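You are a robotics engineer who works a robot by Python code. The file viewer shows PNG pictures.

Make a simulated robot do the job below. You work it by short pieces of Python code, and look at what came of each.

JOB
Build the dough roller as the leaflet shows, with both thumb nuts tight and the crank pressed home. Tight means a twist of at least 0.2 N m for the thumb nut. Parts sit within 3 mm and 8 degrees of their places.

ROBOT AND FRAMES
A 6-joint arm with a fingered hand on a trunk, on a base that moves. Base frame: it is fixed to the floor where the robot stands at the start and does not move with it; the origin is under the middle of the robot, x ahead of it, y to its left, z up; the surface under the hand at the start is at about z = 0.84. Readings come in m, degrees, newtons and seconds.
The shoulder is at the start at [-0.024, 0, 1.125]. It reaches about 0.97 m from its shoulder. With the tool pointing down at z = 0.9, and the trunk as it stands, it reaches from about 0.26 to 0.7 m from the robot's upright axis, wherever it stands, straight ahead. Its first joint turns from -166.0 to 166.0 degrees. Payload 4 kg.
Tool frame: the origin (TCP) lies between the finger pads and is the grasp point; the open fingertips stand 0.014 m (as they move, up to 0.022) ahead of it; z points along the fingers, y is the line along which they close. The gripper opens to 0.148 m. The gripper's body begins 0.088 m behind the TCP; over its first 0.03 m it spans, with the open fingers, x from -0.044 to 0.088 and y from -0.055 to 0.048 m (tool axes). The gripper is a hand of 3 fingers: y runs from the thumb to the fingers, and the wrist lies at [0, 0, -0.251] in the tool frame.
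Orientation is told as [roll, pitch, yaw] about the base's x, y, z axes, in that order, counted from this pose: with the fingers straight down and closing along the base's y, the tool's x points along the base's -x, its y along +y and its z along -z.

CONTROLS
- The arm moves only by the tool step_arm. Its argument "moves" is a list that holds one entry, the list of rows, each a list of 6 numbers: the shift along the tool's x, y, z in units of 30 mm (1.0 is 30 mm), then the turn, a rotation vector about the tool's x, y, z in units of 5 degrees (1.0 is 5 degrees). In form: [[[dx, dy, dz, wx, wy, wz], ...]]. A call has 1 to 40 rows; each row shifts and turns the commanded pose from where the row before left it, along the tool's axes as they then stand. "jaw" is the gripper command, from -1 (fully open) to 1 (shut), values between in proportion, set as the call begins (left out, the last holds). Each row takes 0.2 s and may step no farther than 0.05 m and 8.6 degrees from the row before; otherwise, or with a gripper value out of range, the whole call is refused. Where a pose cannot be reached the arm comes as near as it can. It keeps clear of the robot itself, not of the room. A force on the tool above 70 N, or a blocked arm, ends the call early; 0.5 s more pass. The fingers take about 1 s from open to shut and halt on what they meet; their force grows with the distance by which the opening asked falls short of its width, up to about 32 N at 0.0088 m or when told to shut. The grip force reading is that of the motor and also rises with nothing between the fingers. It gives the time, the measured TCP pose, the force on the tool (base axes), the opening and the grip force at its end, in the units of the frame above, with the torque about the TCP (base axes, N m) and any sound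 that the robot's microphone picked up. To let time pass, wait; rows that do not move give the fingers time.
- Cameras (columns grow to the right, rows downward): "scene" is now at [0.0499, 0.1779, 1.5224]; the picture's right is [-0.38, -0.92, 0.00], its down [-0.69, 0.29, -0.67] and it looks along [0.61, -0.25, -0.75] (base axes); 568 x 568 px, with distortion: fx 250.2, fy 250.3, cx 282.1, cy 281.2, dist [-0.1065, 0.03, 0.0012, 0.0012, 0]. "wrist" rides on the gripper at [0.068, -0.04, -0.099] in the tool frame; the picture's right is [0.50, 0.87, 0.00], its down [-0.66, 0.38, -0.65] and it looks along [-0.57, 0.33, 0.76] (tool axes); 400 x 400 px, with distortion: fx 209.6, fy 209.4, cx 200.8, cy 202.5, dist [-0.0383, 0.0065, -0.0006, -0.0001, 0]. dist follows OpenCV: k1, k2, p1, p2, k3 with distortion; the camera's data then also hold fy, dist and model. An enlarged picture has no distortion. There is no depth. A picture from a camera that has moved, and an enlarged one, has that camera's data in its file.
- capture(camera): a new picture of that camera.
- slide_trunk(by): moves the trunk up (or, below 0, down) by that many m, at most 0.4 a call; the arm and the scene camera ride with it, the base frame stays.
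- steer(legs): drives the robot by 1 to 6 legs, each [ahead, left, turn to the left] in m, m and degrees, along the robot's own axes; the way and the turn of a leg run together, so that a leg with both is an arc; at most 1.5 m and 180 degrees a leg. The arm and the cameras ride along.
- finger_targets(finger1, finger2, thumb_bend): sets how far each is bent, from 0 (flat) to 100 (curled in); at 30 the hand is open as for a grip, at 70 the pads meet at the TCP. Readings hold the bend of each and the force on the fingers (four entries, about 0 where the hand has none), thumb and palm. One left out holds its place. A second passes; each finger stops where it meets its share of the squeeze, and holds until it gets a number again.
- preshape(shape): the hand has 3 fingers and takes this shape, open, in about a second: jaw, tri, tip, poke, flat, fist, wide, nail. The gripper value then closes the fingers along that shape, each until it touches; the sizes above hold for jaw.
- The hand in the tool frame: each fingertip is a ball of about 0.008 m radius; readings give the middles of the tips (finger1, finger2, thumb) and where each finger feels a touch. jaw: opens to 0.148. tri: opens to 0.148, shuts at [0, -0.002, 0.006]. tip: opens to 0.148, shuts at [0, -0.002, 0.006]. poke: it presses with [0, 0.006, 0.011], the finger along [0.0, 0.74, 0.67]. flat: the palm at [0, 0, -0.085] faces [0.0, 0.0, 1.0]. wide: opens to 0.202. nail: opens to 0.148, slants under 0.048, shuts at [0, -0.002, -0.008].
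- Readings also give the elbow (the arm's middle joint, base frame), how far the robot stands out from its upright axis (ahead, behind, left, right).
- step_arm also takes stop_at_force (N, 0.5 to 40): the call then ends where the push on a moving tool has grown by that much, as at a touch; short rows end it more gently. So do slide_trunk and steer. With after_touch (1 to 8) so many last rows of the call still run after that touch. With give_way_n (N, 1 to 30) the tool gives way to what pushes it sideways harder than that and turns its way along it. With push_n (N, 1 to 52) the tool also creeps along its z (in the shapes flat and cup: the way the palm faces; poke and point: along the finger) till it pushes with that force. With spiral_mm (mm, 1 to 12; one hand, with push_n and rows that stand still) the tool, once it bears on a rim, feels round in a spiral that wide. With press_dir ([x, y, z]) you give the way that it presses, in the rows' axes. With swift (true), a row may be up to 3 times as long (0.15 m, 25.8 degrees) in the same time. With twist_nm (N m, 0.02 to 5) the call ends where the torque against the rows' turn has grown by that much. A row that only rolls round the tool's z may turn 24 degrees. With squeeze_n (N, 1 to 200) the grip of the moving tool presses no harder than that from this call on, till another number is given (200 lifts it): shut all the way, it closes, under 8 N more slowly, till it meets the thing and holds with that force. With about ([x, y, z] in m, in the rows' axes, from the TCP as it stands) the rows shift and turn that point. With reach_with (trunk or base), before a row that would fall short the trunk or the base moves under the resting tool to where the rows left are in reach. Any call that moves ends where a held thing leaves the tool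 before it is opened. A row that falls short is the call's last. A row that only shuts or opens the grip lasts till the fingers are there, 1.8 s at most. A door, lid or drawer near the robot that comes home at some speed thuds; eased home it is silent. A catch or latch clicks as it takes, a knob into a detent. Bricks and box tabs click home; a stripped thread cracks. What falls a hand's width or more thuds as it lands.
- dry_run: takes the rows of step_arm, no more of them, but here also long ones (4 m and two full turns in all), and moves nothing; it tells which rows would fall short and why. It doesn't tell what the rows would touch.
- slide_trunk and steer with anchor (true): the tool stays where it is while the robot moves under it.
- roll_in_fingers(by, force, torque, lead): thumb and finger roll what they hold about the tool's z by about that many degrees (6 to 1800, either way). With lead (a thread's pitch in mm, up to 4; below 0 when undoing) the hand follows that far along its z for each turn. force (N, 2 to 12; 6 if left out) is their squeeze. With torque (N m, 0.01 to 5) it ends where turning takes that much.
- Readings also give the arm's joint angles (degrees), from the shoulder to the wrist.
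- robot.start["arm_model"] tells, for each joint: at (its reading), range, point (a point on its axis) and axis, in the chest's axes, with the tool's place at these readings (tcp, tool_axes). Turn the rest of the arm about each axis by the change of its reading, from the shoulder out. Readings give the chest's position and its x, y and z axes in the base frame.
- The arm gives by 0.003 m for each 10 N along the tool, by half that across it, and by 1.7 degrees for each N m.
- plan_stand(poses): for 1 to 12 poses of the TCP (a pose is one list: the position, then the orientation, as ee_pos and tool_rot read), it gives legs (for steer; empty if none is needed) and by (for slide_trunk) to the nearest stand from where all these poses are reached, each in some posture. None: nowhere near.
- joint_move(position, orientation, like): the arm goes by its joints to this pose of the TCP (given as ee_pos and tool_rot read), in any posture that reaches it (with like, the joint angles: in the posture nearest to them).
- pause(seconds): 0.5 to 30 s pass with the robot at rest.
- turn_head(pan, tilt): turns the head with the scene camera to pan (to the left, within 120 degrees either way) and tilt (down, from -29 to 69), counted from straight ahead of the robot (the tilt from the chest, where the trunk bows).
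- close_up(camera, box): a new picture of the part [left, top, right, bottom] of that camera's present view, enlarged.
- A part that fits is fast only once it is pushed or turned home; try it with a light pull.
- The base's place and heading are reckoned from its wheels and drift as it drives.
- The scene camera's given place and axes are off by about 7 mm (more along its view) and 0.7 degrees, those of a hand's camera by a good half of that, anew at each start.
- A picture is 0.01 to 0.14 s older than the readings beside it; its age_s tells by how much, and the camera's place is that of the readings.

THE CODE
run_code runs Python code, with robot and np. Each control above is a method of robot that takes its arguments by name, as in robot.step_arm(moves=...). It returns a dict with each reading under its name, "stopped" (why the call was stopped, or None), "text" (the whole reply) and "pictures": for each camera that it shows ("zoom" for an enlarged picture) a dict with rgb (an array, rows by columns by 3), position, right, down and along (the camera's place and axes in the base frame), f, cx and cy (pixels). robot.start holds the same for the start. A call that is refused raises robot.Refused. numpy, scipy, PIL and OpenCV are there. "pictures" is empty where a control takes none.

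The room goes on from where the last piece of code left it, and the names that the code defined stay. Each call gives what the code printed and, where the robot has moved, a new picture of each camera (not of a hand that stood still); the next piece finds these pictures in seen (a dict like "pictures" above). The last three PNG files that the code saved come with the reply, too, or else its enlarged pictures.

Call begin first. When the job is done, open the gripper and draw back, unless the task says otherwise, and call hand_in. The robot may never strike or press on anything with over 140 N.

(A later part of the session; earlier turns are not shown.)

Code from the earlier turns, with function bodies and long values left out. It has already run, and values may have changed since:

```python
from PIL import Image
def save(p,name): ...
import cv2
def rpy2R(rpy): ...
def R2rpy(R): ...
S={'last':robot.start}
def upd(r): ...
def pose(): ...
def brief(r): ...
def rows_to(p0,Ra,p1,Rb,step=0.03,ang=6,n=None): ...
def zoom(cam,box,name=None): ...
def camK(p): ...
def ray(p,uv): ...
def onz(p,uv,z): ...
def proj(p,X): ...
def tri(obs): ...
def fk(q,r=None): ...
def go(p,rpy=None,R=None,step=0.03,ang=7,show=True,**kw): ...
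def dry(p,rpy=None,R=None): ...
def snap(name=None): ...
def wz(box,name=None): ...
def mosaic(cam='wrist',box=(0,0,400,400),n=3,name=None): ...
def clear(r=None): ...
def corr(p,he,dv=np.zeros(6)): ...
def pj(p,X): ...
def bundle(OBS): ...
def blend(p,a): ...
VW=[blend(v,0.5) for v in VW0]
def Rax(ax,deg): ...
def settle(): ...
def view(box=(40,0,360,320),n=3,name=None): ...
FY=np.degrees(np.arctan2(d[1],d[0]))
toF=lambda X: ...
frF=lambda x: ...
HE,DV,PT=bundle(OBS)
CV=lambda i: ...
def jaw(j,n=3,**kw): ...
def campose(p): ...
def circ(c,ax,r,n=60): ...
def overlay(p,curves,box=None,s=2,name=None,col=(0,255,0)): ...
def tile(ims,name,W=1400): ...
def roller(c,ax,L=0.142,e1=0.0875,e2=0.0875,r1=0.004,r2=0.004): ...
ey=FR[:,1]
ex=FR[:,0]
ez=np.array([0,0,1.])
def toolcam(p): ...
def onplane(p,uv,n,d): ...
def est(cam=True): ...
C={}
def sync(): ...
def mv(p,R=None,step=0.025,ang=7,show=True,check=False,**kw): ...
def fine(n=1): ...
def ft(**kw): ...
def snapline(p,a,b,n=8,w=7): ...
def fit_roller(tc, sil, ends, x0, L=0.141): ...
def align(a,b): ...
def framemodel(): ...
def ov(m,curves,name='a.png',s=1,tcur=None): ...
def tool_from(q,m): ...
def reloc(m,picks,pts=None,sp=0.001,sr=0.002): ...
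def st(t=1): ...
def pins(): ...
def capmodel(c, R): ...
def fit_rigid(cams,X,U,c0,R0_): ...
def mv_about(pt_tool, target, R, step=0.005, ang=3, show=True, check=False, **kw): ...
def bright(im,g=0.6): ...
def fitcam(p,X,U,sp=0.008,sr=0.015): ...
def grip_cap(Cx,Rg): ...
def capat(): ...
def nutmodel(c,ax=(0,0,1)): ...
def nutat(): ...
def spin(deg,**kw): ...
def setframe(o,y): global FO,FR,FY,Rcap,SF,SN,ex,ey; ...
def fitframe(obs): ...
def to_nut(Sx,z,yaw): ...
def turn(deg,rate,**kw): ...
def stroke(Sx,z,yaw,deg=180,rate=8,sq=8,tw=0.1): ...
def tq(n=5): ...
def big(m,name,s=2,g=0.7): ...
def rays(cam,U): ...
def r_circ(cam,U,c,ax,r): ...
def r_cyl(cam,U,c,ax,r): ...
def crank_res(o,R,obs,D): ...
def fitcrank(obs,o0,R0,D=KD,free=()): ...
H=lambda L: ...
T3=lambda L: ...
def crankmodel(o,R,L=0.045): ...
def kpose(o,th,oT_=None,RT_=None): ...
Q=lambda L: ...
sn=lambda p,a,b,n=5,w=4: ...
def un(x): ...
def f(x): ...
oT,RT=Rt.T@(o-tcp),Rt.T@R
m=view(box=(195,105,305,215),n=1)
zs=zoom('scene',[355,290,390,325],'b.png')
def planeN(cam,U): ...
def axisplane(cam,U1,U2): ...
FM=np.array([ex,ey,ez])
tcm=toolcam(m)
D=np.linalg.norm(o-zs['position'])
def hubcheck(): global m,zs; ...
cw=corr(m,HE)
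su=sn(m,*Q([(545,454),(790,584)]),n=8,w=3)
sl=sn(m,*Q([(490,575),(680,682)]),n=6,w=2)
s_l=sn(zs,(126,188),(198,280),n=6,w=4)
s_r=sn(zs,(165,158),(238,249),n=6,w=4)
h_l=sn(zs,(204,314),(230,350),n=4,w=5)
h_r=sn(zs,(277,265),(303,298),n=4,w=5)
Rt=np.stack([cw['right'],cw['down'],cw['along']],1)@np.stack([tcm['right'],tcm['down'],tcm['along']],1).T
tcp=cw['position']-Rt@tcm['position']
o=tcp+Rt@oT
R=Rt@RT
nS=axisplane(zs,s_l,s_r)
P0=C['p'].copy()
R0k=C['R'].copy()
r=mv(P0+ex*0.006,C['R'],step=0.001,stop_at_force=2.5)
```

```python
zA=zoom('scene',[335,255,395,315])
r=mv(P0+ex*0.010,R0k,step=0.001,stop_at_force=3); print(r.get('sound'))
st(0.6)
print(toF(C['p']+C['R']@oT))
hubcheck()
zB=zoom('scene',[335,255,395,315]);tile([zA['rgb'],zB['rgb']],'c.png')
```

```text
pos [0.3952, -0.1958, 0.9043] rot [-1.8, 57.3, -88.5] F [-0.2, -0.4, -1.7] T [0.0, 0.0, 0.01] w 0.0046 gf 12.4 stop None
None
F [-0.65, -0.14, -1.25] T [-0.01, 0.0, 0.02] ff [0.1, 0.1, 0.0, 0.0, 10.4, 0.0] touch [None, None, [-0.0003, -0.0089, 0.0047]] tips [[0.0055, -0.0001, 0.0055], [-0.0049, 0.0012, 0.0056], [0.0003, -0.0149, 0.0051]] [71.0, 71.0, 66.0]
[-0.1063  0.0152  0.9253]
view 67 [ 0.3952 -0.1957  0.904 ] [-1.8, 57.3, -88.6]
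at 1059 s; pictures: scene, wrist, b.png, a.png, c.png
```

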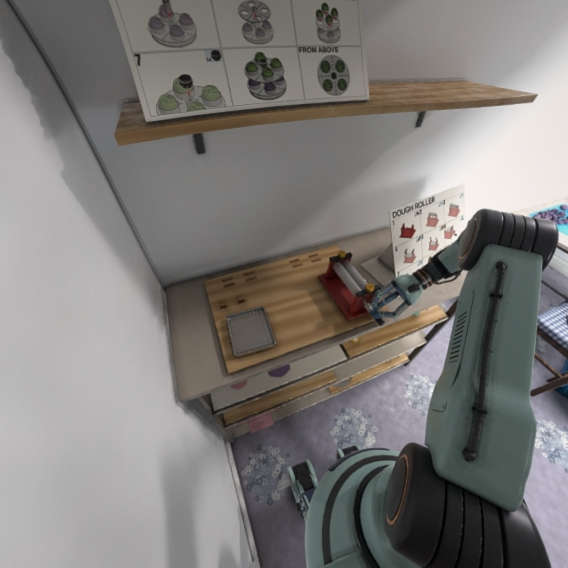

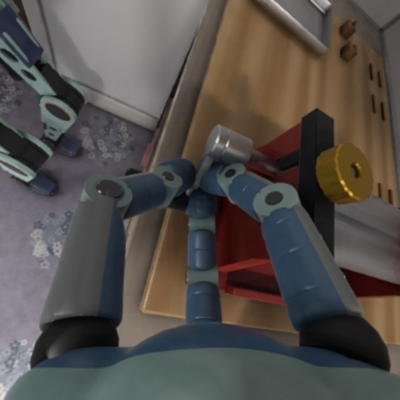

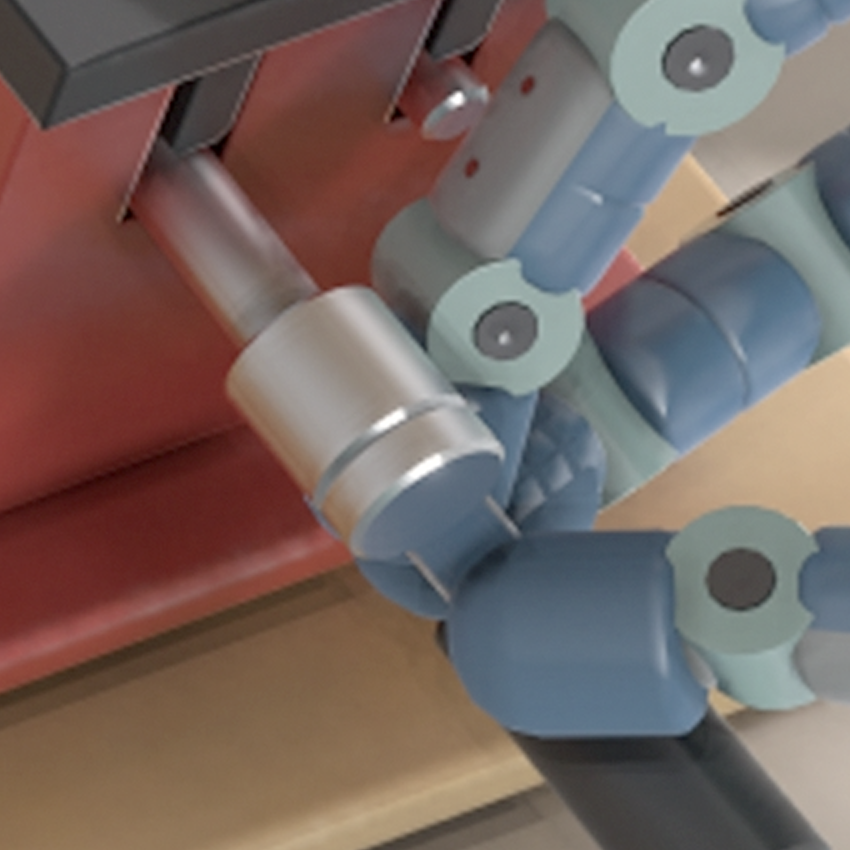

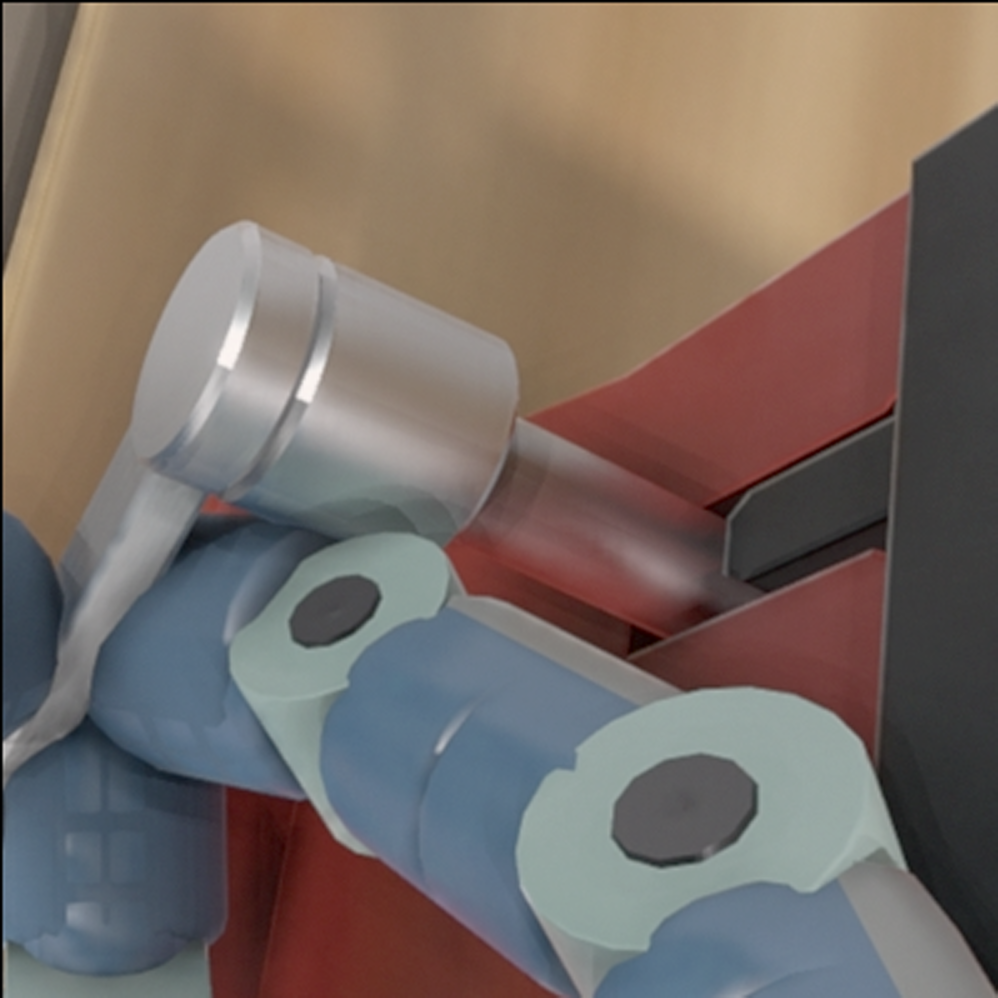

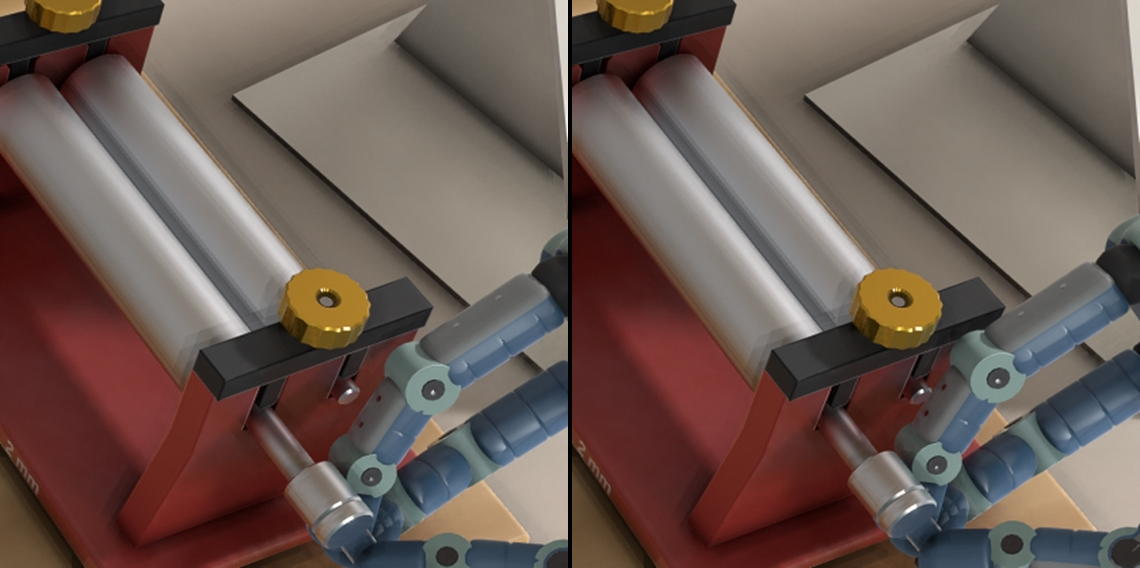

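```python
for d in (0.012,0.014):
    r=mv(P0+ex*d-ez*0.0004,R0k,step=0.001,stop_at_force=2.5); print(r.get('sound'))
    rr=st(0.6)
    print(toF(C['p']+C['R']@oT))
    if r['stopped'] or np.array(rr['mean force'])@ex<-1.8: break
hubcheck()
zB=zoom('scene',[350,270,410,330],'c.png')
```

```text
pos [0.3955, -0.1946, 0.9029] rot [-1.8, 57.3, -88.5] F [0.5, -0.3, -1.4] T [0.0, -0.04, 0.0] w 0.0046 gf 11.8 stop None
None
F [-0.21, 0.01, -1.0] T [-0.06, 0.0, 0.02] ff [0.0, 0.0, 0.1, 0.0, 10.5, 0.0] touch [None, None, [0.0009, -0.0088, 0.0052]] tips [[0.0055, -0.0001, 0.0055], [-0.0049, 0.0012, 0.0056], [0.0003, -0.0149, 0.0051]] [71.0, 71.0, 66.0]
[-0.1043  0.0152  0.9249]
pos [0.3991, -0.1949, 0.9032] rot [-1.8, 57.3, -88.5] F [-0.4, 0.4, -1.1] T [-0.02, -0.01, 0.01] w 0.0046 gf 12.1 stop None
None
F [-0.21, 0.61, -0.51] T [-0.02, 0.02, -0.02] ff [0.0, 0.0, 0.0, 0.0, 10.5, 0.0] touch [None, None, [0.0, -0.0089, 0.0043]] tips [[0.0055, -0.0001, 0.0055], [-0.0049, 0.0012, 0.0056], [0.0003, -0.0149, 0.0051]] [71.0, 71.0, 66.0]
[-0.1023  0.0152  0.9249]
view 68 [ 0.399  -0.1948  0.9031] [-1.8, 57.3, -88.5]
at 1062 s; pictures: scene, wrist, b.png, a.png, c.png
```

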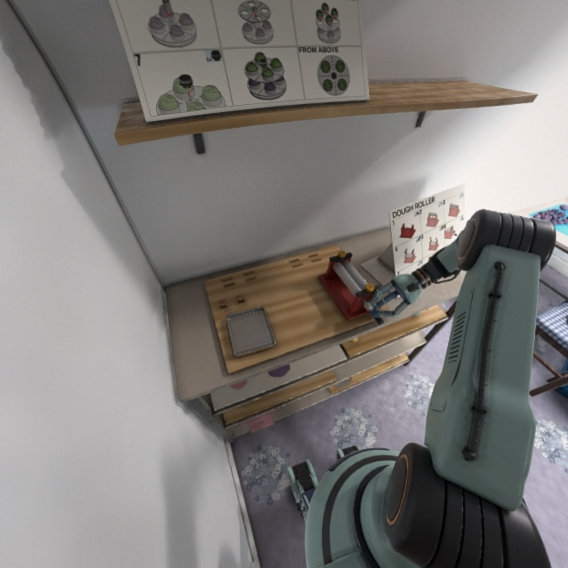

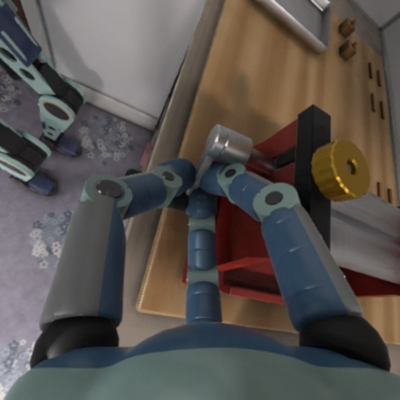

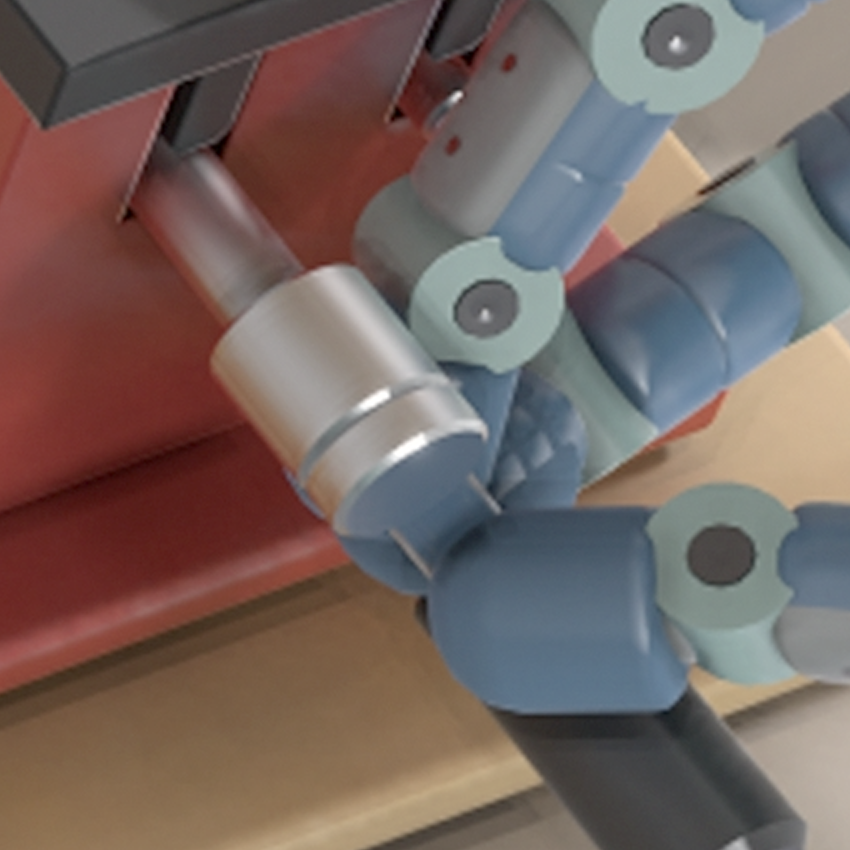

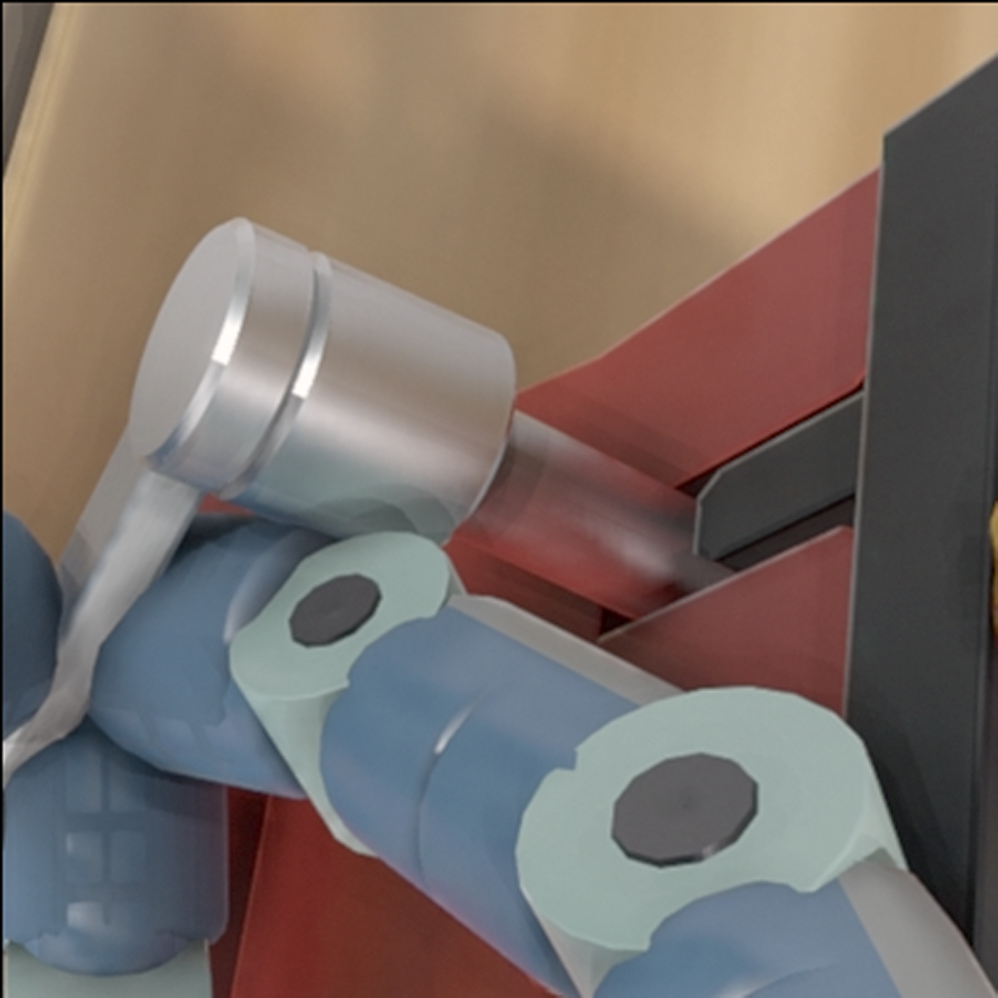

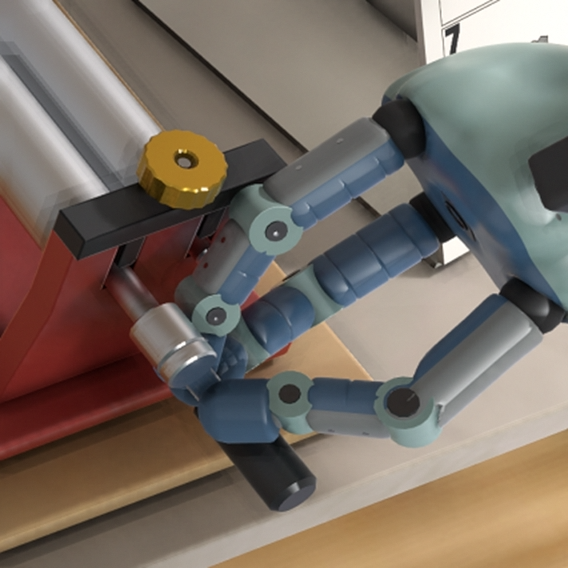

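```python
ft(finger1=70,finger2=70,thumb_bend=59)
r=st(1.0);print(r.get('sound'))
hubcheck()
zB=zoom('scene',[350,270,410,330],'c.png')
```

```text
bend [69.0, 70.0, 59.0] tips [[0.0079, 0.0039, 0.0067], [-0.0085, 0.004, 0.006], [0.0005, -0.0288, 0.0057]] ff [0.1, 0.1, 0.1, 0.0, 0.1, 0.1] F [0.0, 0.1, 0.3] gf 0.2 touch None
F [-0.1, -0.12, -0.16] T [-0.01, -0.04, -0.03] ff [0.0, 0.0, 0.0, 0.1, 0.1, 0.0] touch None tips [[0.0079, 0.0039, 0.0067], [-0.0085, 0.004, 0.006], [0.0005, -0.0288, 0.0057]] [69.0, 70.0, 59.0]
None
view 69 [ 0.3984 -0.1943  0.9036] [-1.9, 57.4, -88.6]
at 1065 s; pictures: scene, wrist, b.png, a.png, c.png
```

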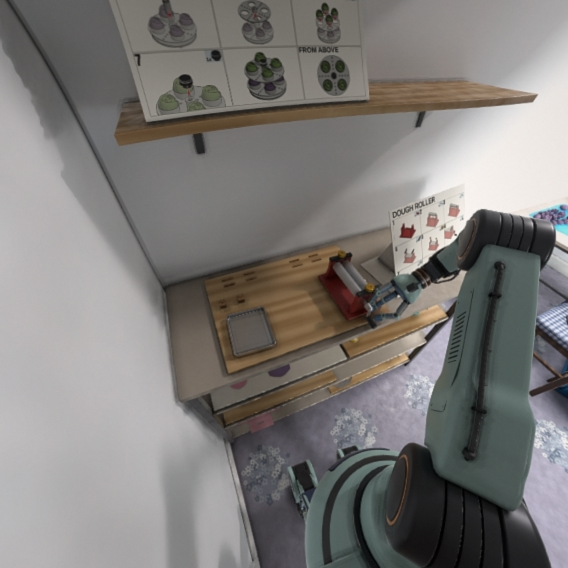

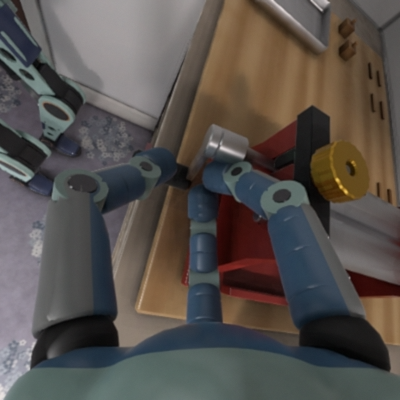

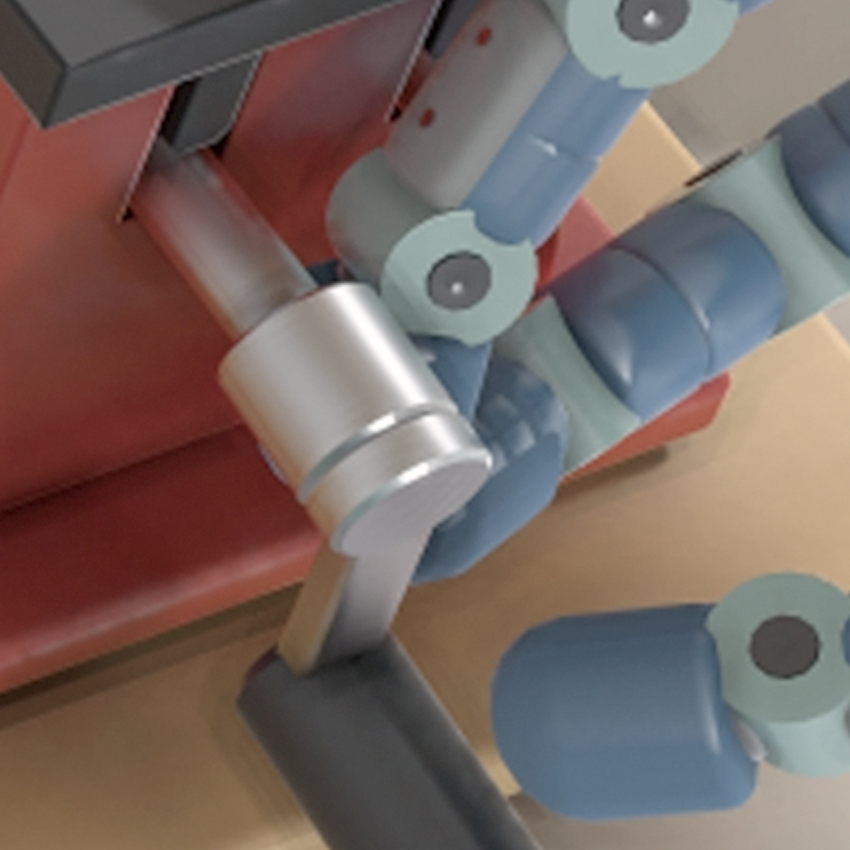

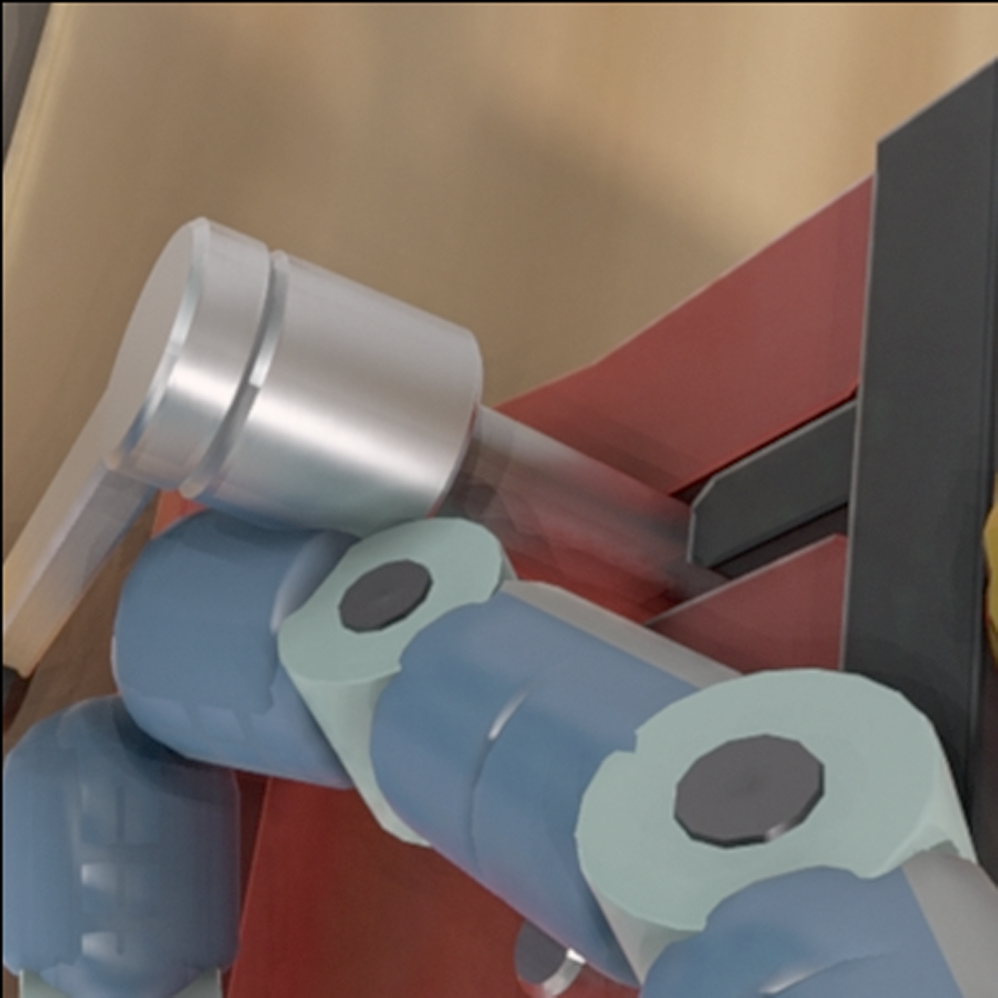

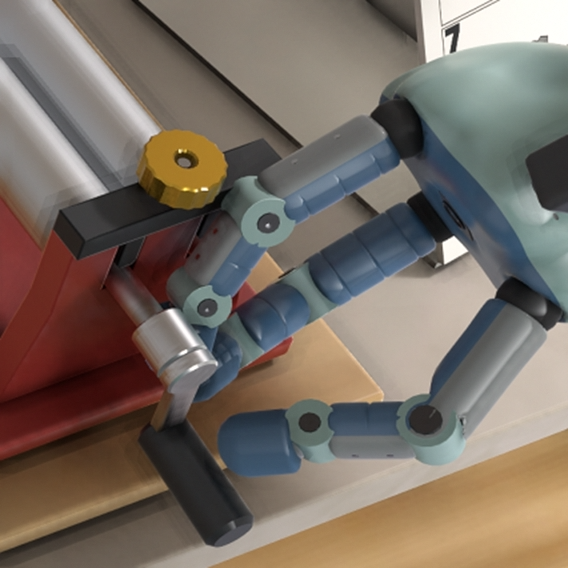

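```python
zt=C['R'][:,2]
mv(C['p']-zt*0.012-ex*0.002,C['R'],step=0.002,stop_at_force=2.5)
mv(C['p']-zt*0.015-ex*0.012,C['R'],step=0.004,stop_at_force=2.5)
st(0.6)
m=view(box=(150,80,330,260),n=2,name='a.png')
zB=zoom('scene',[345,275,405,335],'c.png')
```

```text
pos [0.3987, -0.2063, 0.9105] rot [-1.9, 57.3, -88.6] F [-0.1, 0.0, -0.4] T [0.02, -0.03, 0.04] w 0.0181 gf 0.0 stop None
pos [0.3851, -0.2197, 0.9178] rot [-1.8, 57.4, -88.6] F [-0.1, 0.1, -0.3] T [0.01, 0.0, -0.01] w 0.0181 gf 0.1 stop None
F [0.25, 0.02, 0.03] T [0.02, 0.01, 0.01] ff [0.1, 0.1, 0.1, 0.0, 0.0, 0.1] touch None tips [[0.0065, 0.0045, 0.0066], [-0.0085, 0.004, 0.006], [0.0005, -0.0288, 0.0057]] [70.0, 69.0, 59.0]
view 70 [ 0.3855 -0.2196  0.9179] [-1.9, 57.4, -88.6]
at 1069 s; pictures: scene, wrist, a.png, c.png
```

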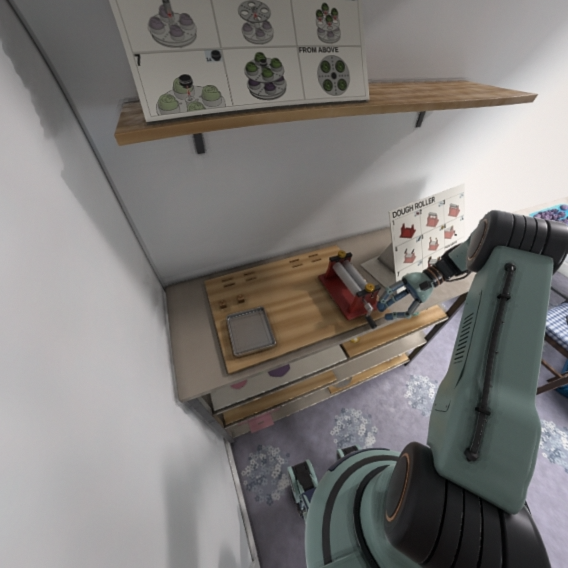

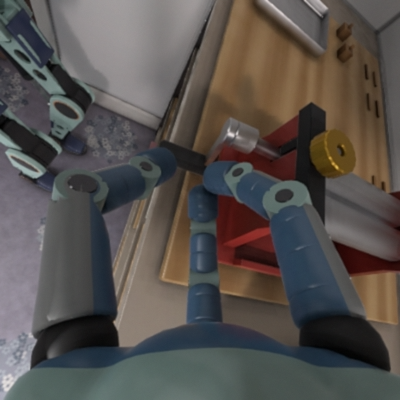

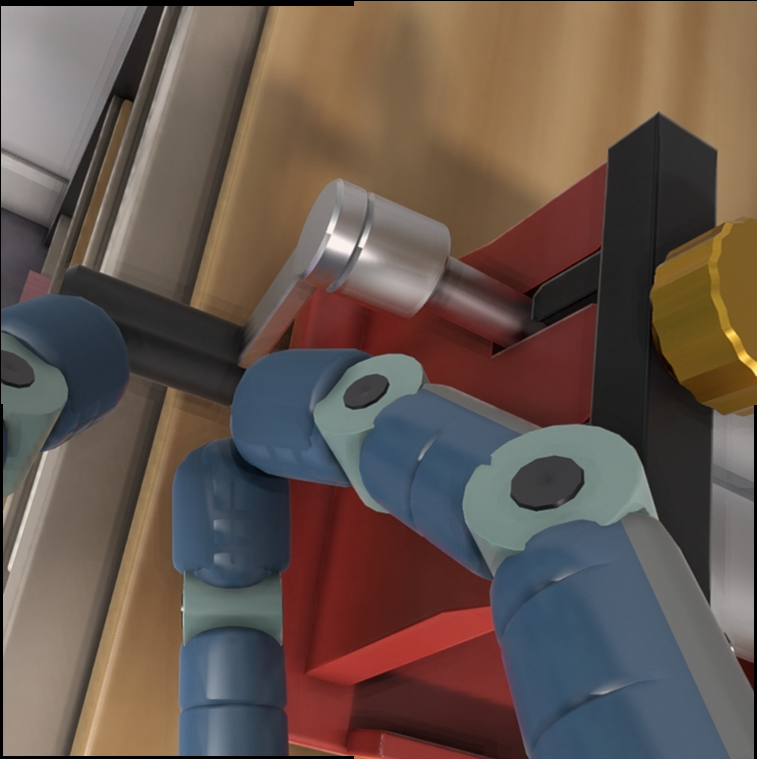

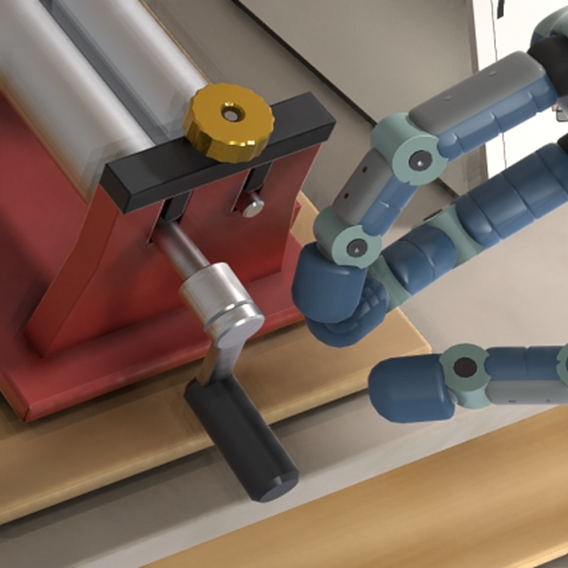

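```python
mv(frF([-0.17,-0.02,0.96]),C['R'],step=0.012,check=True,stop_at_force=4)
Rp=Rax(ey,-25)@rpy2R([0,0,FY-90]);print(FM@Rp)
mv(frF([-0.175,0.016,0.975]),Rp,step=0.012,ang=4,check=True)
r=upd(robot.preshape(shape='poke'));print(r['text'])
zoom('scene',[310,220,450,360],'a.png')
dry(frF([-0.115,0.016,0.93]),R=Rp)
```

```text
pos [0.3444, -0.2127, 0.9589] rot [-1.8, 57.3, -88.6] F [-0.7, -0.1, -0.1] T [0.0, 0.01, -0.02] w 0.0181 gf 0.0 stop None
[[-0.      0.9063  0.4226]
 [ 1.      0.      0.    ]
 [-0.      0.4226 -0.9063]]
pos [0.3381, -0.1801, 0.9741] rot [25.1, 0.1, -82.5] F [0.5, 0.3, 0.4] T [0.0, -0.01, 0.01] w 0.0181 gf 0.1 stop None
clock: 1077.2
ee_pos: [0.3384, -0.1803, 0.9741]
tool_rot: [25.1, 0.1, -82.5]
force: [0.9, -0.3, -0.7]
ft_torque: [0.0, 0.0, -0.01]
gripper_width: 0.0001
gripper_force: 0.1
shape: poke
bend: [78.0, 79.0, 92.0]
finger forces: [0.0, 0.1, 0.0, 0.0, 0.0, 0.0]
fingertips: [[0.0151, 0.0091, -0.0289], [-0.0152, 0.008, -0.0312], [0.0002, 0.0036, 0.0047]]
joint angles: [38.5, 6.4, 0.0, 138.1, 64.9, 24.6, -103.9]
elbow: [0.085, -0.0461, 1.4812]
trunk travel left (down, up): [-0.275, 0.042]
robot x, y, heading: [0.0007, -0.0027, 0.2]
stands out: [0.369, 0.278, 0.351, 0.26]
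chest position: [-0.0548, -0.0005, 1.1301]
chest axes: [[0.9912, 0.0, -0.1322], [0.0, 1.0, 0.0], [0.1322, 0.0, 0.9912]]
head pan, tilt: [-15.0, 48.0]
every row is in reach
fingertips at the last pose, as now bent (base frame): [[0.388, -0.159, 0.961], [0.389, -0.189, 0.962], [0.399, -0.173, 0.927]]
at 1077 s; pictures: scene, wrist, a.png
```

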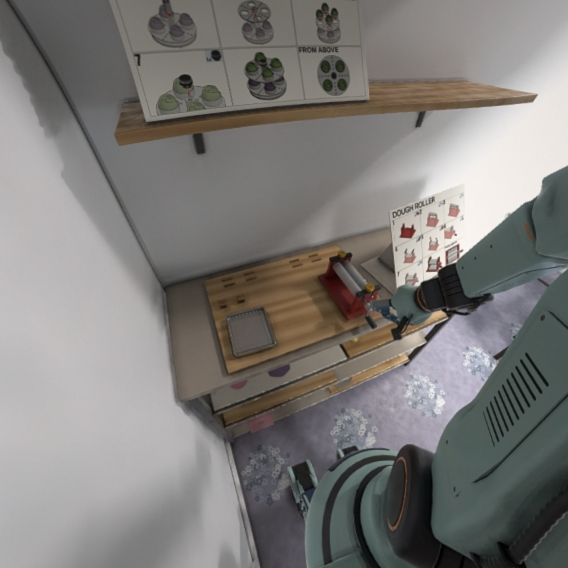

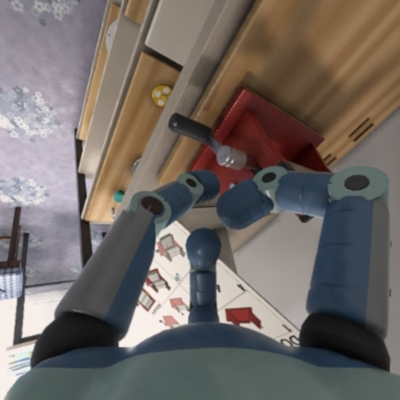

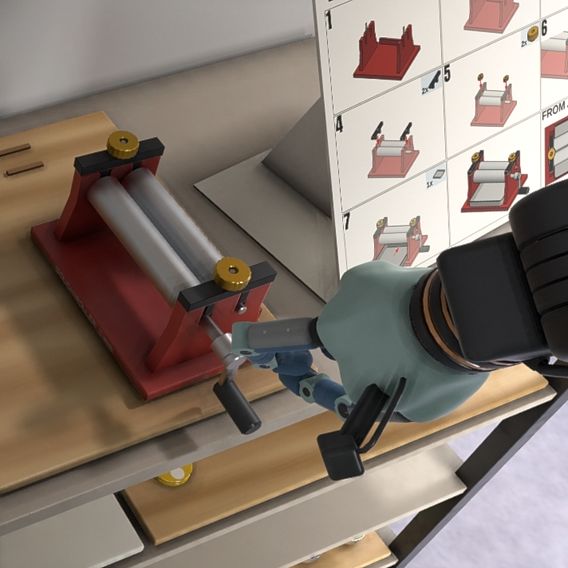

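```python
TH=np.array([0.0002,0.0036,0.0047])
mv(frF([-0.160,0.016,0.9235])-Rp@TH,Rp,step=0.008,check=True,stop_at_force=3)
mv(frF([-0.146,0.016,0.9235])-Rp@TH,Rp,step=0.003,check=True,stop_at_force=2.5)
fine(1)
m=view(box=(140,100,300,260),n=2)
sh=frF([-0.1137,0.0164,0.9235])
kc=lambda xo,zz=0.9225:crankmodel(frF([xo,0.016,zz]),np.stack([-ex,-ez,np.cross(-ex,-ez)],1))
ov(m,kc(-0.1057)+framemodel(),name='a.png',s=1.3,tcur=[circ(TH,[-0.57,0.33,0.76],0.008)])
zB=zoom('scene',[345,280,405,340],'c.png')
```

```text
pos [0.3452, -0.1779, 0.9253] rot [25.1, 0.1, -82.5] F [0.4, 0.3, 0.3] T [-0.01, 0.0, -0.02] w 0.0001 gf 0.1 stop None
pos [0.3595, -0.1762, 0.9242] rot [25.0, 0.1, -82.7] F [-0.4, 0.3, -0.2] T [0.04, -0.02, -0.02] w 0.0001 gf 0.0 stop None
err [-0.7  1.6 -1. ] [ 0.09 -0.07  0.17]
view 71 [ 0.3598 -0.1782  0.9272] [25.1, 0.1, -83.2]
at 1083 s; pictures: scene, wrist, a.png, c.png
```

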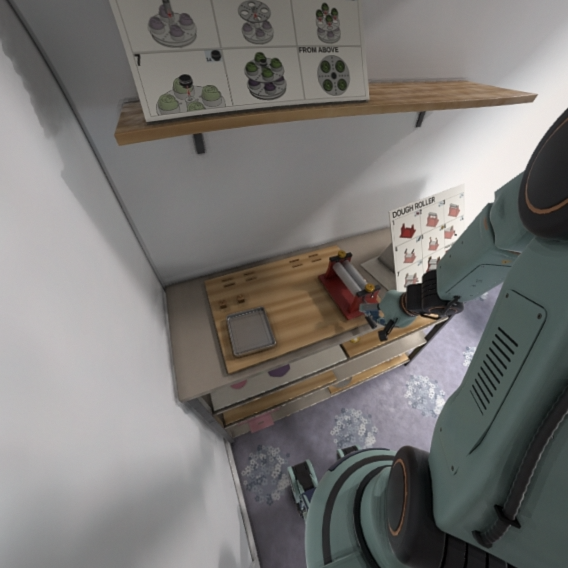

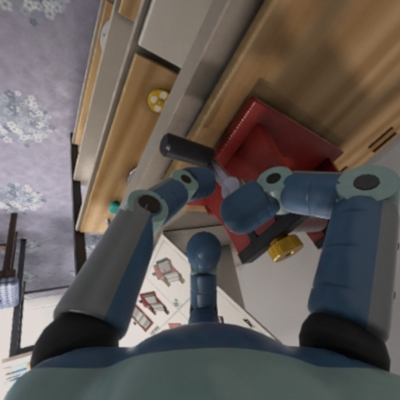

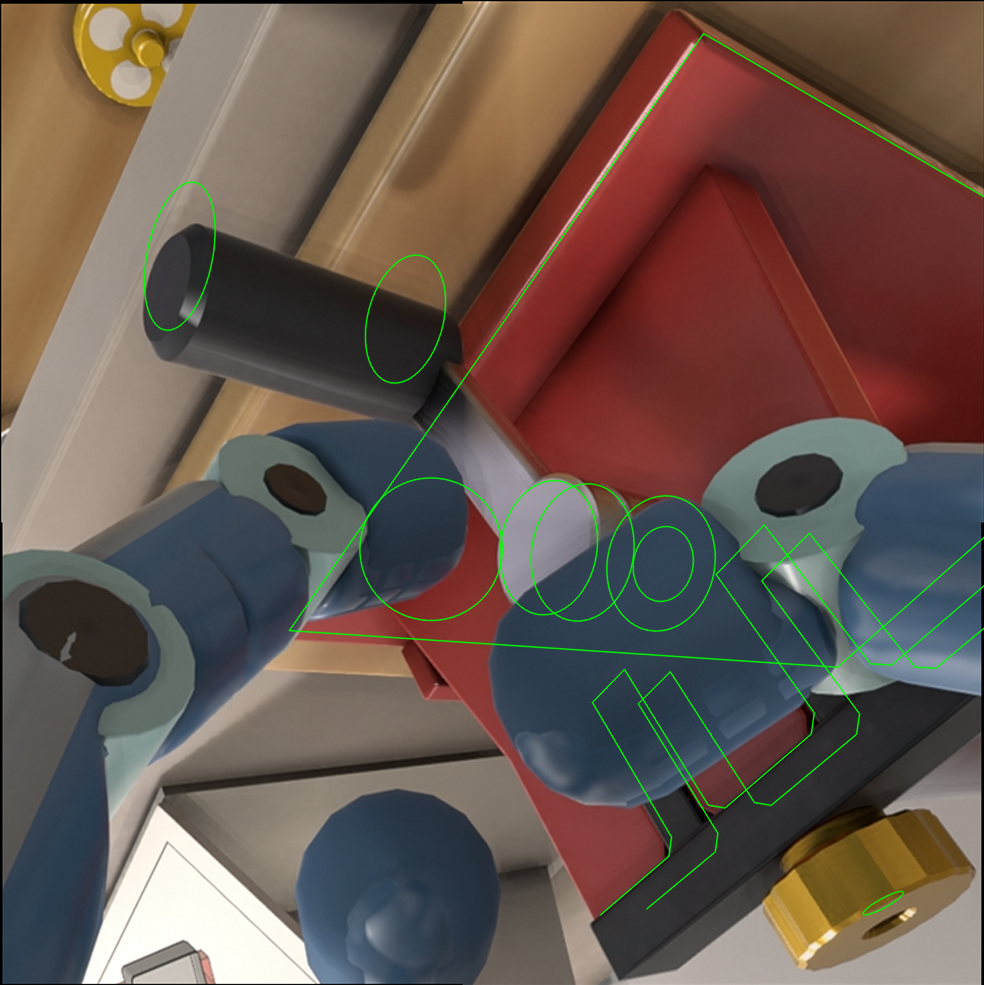

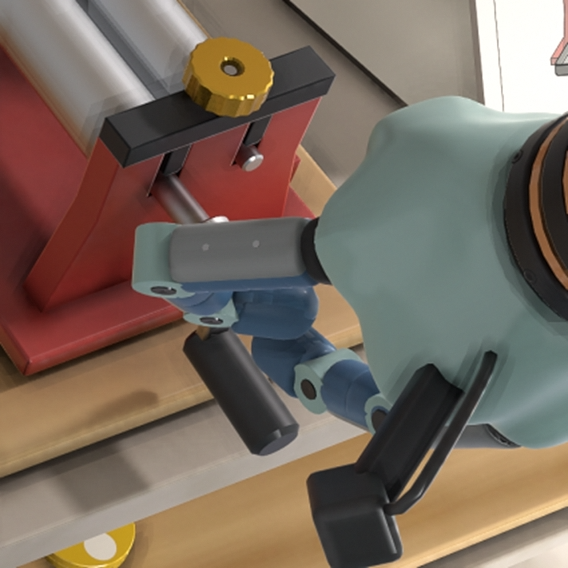

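```python
tc=toolcam(m)
for u in [(395,510),(390,505),(400,515)]:
    d=rays(tc,[np.array(u)/1.3])[0];t=-tc['position'][0]/d[0];print((tc['position']+t*d).round(4))
print(S['last']['fingertips'],S['last']['bend'])
m2=view(box=(170,150,250,230),n=1)
im=overlay(toolcam(m2),[circ(TH,[-0.57,0.33,0.76],0.008),circ([0,0,0.0056],[-0.57,0.33,0.76],0.008)],box=[0,0,399,399],s=1.7)
im2=overlay(toolcam(VW[57]),[circ([0.0003,-0.0149,0.0051],[-0.57,0.33,0.76],0.008),circ([0.005,0.0017,0.006],[-0.57,0.33,0.76],0.008)],box=[0,0,399,399],s=1.7)
tile([bright(im),bright(im2)],'a.png')
```

```text
[ 0.     -0.0009  0.0093]
[ 0.     -0.0015  0.0098]
[ 0.     -0.0002  0.0087]
[[0.0163, 0.0093, -0.033], [-0.0166, 0.0094, -0.032], [-0.0003, -0.0002, 0.0054]] [78.0, 78.0, 89.0]
view 72 [ 0.3598 -0.1782  0.9271] [25.1, 0.1, -83.2]
at 1083 s; pictures: scene, wrist, a.png
```

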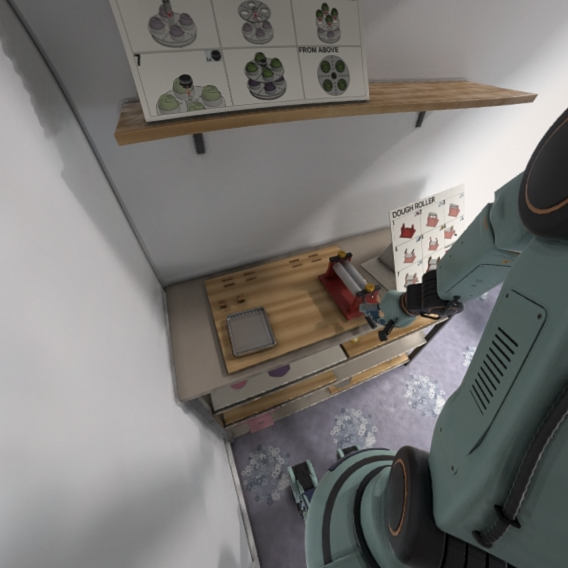

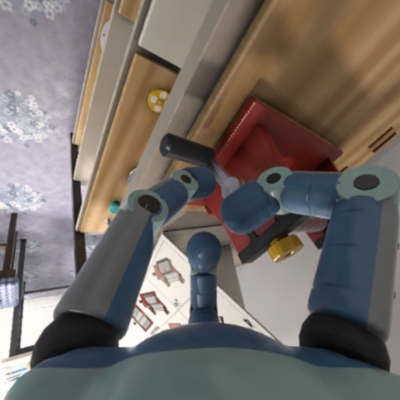

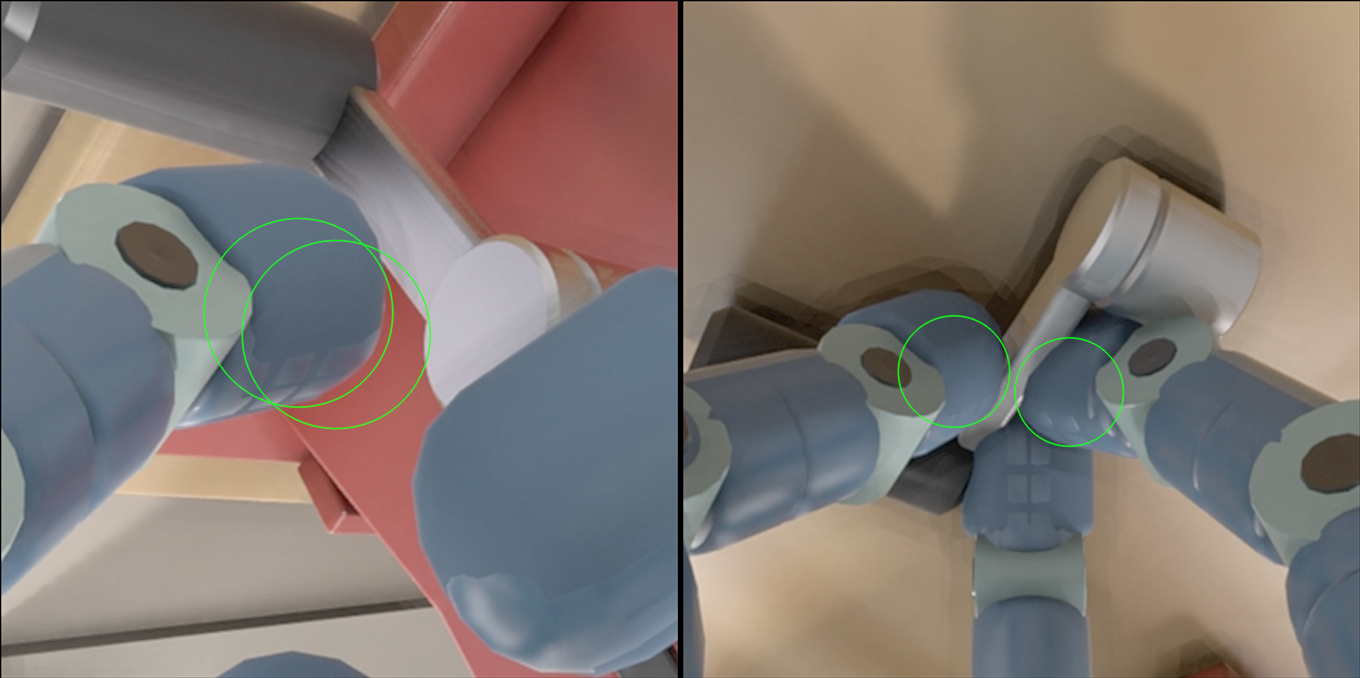

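```python
CP=np.array([0,0.007,0.0105])
def cp(): p,R=est();return toF(p+R@CP)
print(cp())
mv(frF([-0.134,0.016,0.9235])-Rp@CP,Rp,step=0.002,stop_at_force=2.5);settle();print(cp())
r=mv(frF([-0.116,0.016,0.9235])-Rp@CP,Rp,step=0.001,stop_at_force=3);print(r['text'])
st(0.6);print(cp())
m=view(box=(140,100,300,260),n=2)
ov(m,kc(-0.0977)+framemodel(),name='a.png',s=1.3)
zB=zoom('scene',[335,265,395,325],'c.png')
```

```text
[-0.1405  0.0148  0.9203]
pos [0.3671, -0.1772, 0.9304] rot [25.1, 0.1, -83.2] F [0.4, -0.5, 1.3] T [-0.01, -0.01, -0.01] w 0.0001 gf 0.0 stop None
[-0.1334  0.0153  0.9236]
pos [0.3768, -0.1775, 0.9314] rot [25.0, 0.0, -83.1] F [-0.1, -0.6, 0.0] T [-0.02, -0.01, 0.02] w 0.0001 gf 0.1 stop stopped in row 12: the force on the tool changed by as much as was asked; the commanded pose now lies on the row's line, as far along as the tool got
clock: 1087.8
ee_pos: [0.3768, -0.1775, 0.9314]
tool_rot: [25.0, 0.0, -83.1]
force: [-0.1, -0.6, 0.0]
ft_torque: [-0.02, -0.01, 0.02]
gripper_width: 0.0001
gripper_force: 0.1
shape: poke
bend: [78.0, 78.0, 90.0]
finger forces: [0.0, 0.0, 0.0, 0.0, 0.5, 0.0]
fingertips: [[0.0163, 0.0093, -0.033], [-0.0166, 0.0094, -0.032], [0.0001, 0.0017, 0.0052]]
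touch: [-, -, [-0.0004, 0.0071, 0.0075]]
joint angles: [33.3, 15.8, 0.0, 133.9, 79.3, 20.1, -114.2]
elbow: [0.1383, -0.0758, 1.4581]
joints allow a turn about the tool's z of: [280.0, -60.0]
trunk travel left (down, up): [-0.275, 0.042]
robot x, y, heading: [0.0008, -0.0027, 0.2]
stands out: [0.409, 0.278, 0.351, 0.26]
chest position: [-0.0547, -0.0005, 1.1301]
chest axes: [[0.9912, 0.0001, -0.1322], [-0.0001, 1.0, 0.0], [0.1322, 0.0, 0.9912]]
head pan, tilt: [-15.0, 48.0]
stopped in row 12: the force on the tool changed by as much as was asked; the commanded pose now lies on the row's line, as far along as the tool got
F [-0.29, -0.16, -0.25] T [0.01, -0.02, -0.01] ff [0.1, 0.1, 0.0, 0.1, 0.6, 0.1] touch [None, None, [0.0001, 0.0081, 0.008]] tips [[0.0163, 0.0093, -0.033], [-0.0166, 0.0094, -0.032], [-0.0001, 0.0009, 0.0063]] [78.0, 78.0, 91.0]
[-0.1237  0.0152  0.9249]
view 73 [ 0.3767 -0.1775  0.9316] [25.1, 0.1, -83.2]
at 1089 s; pictures: scene, wrist, a.png, c.png
```

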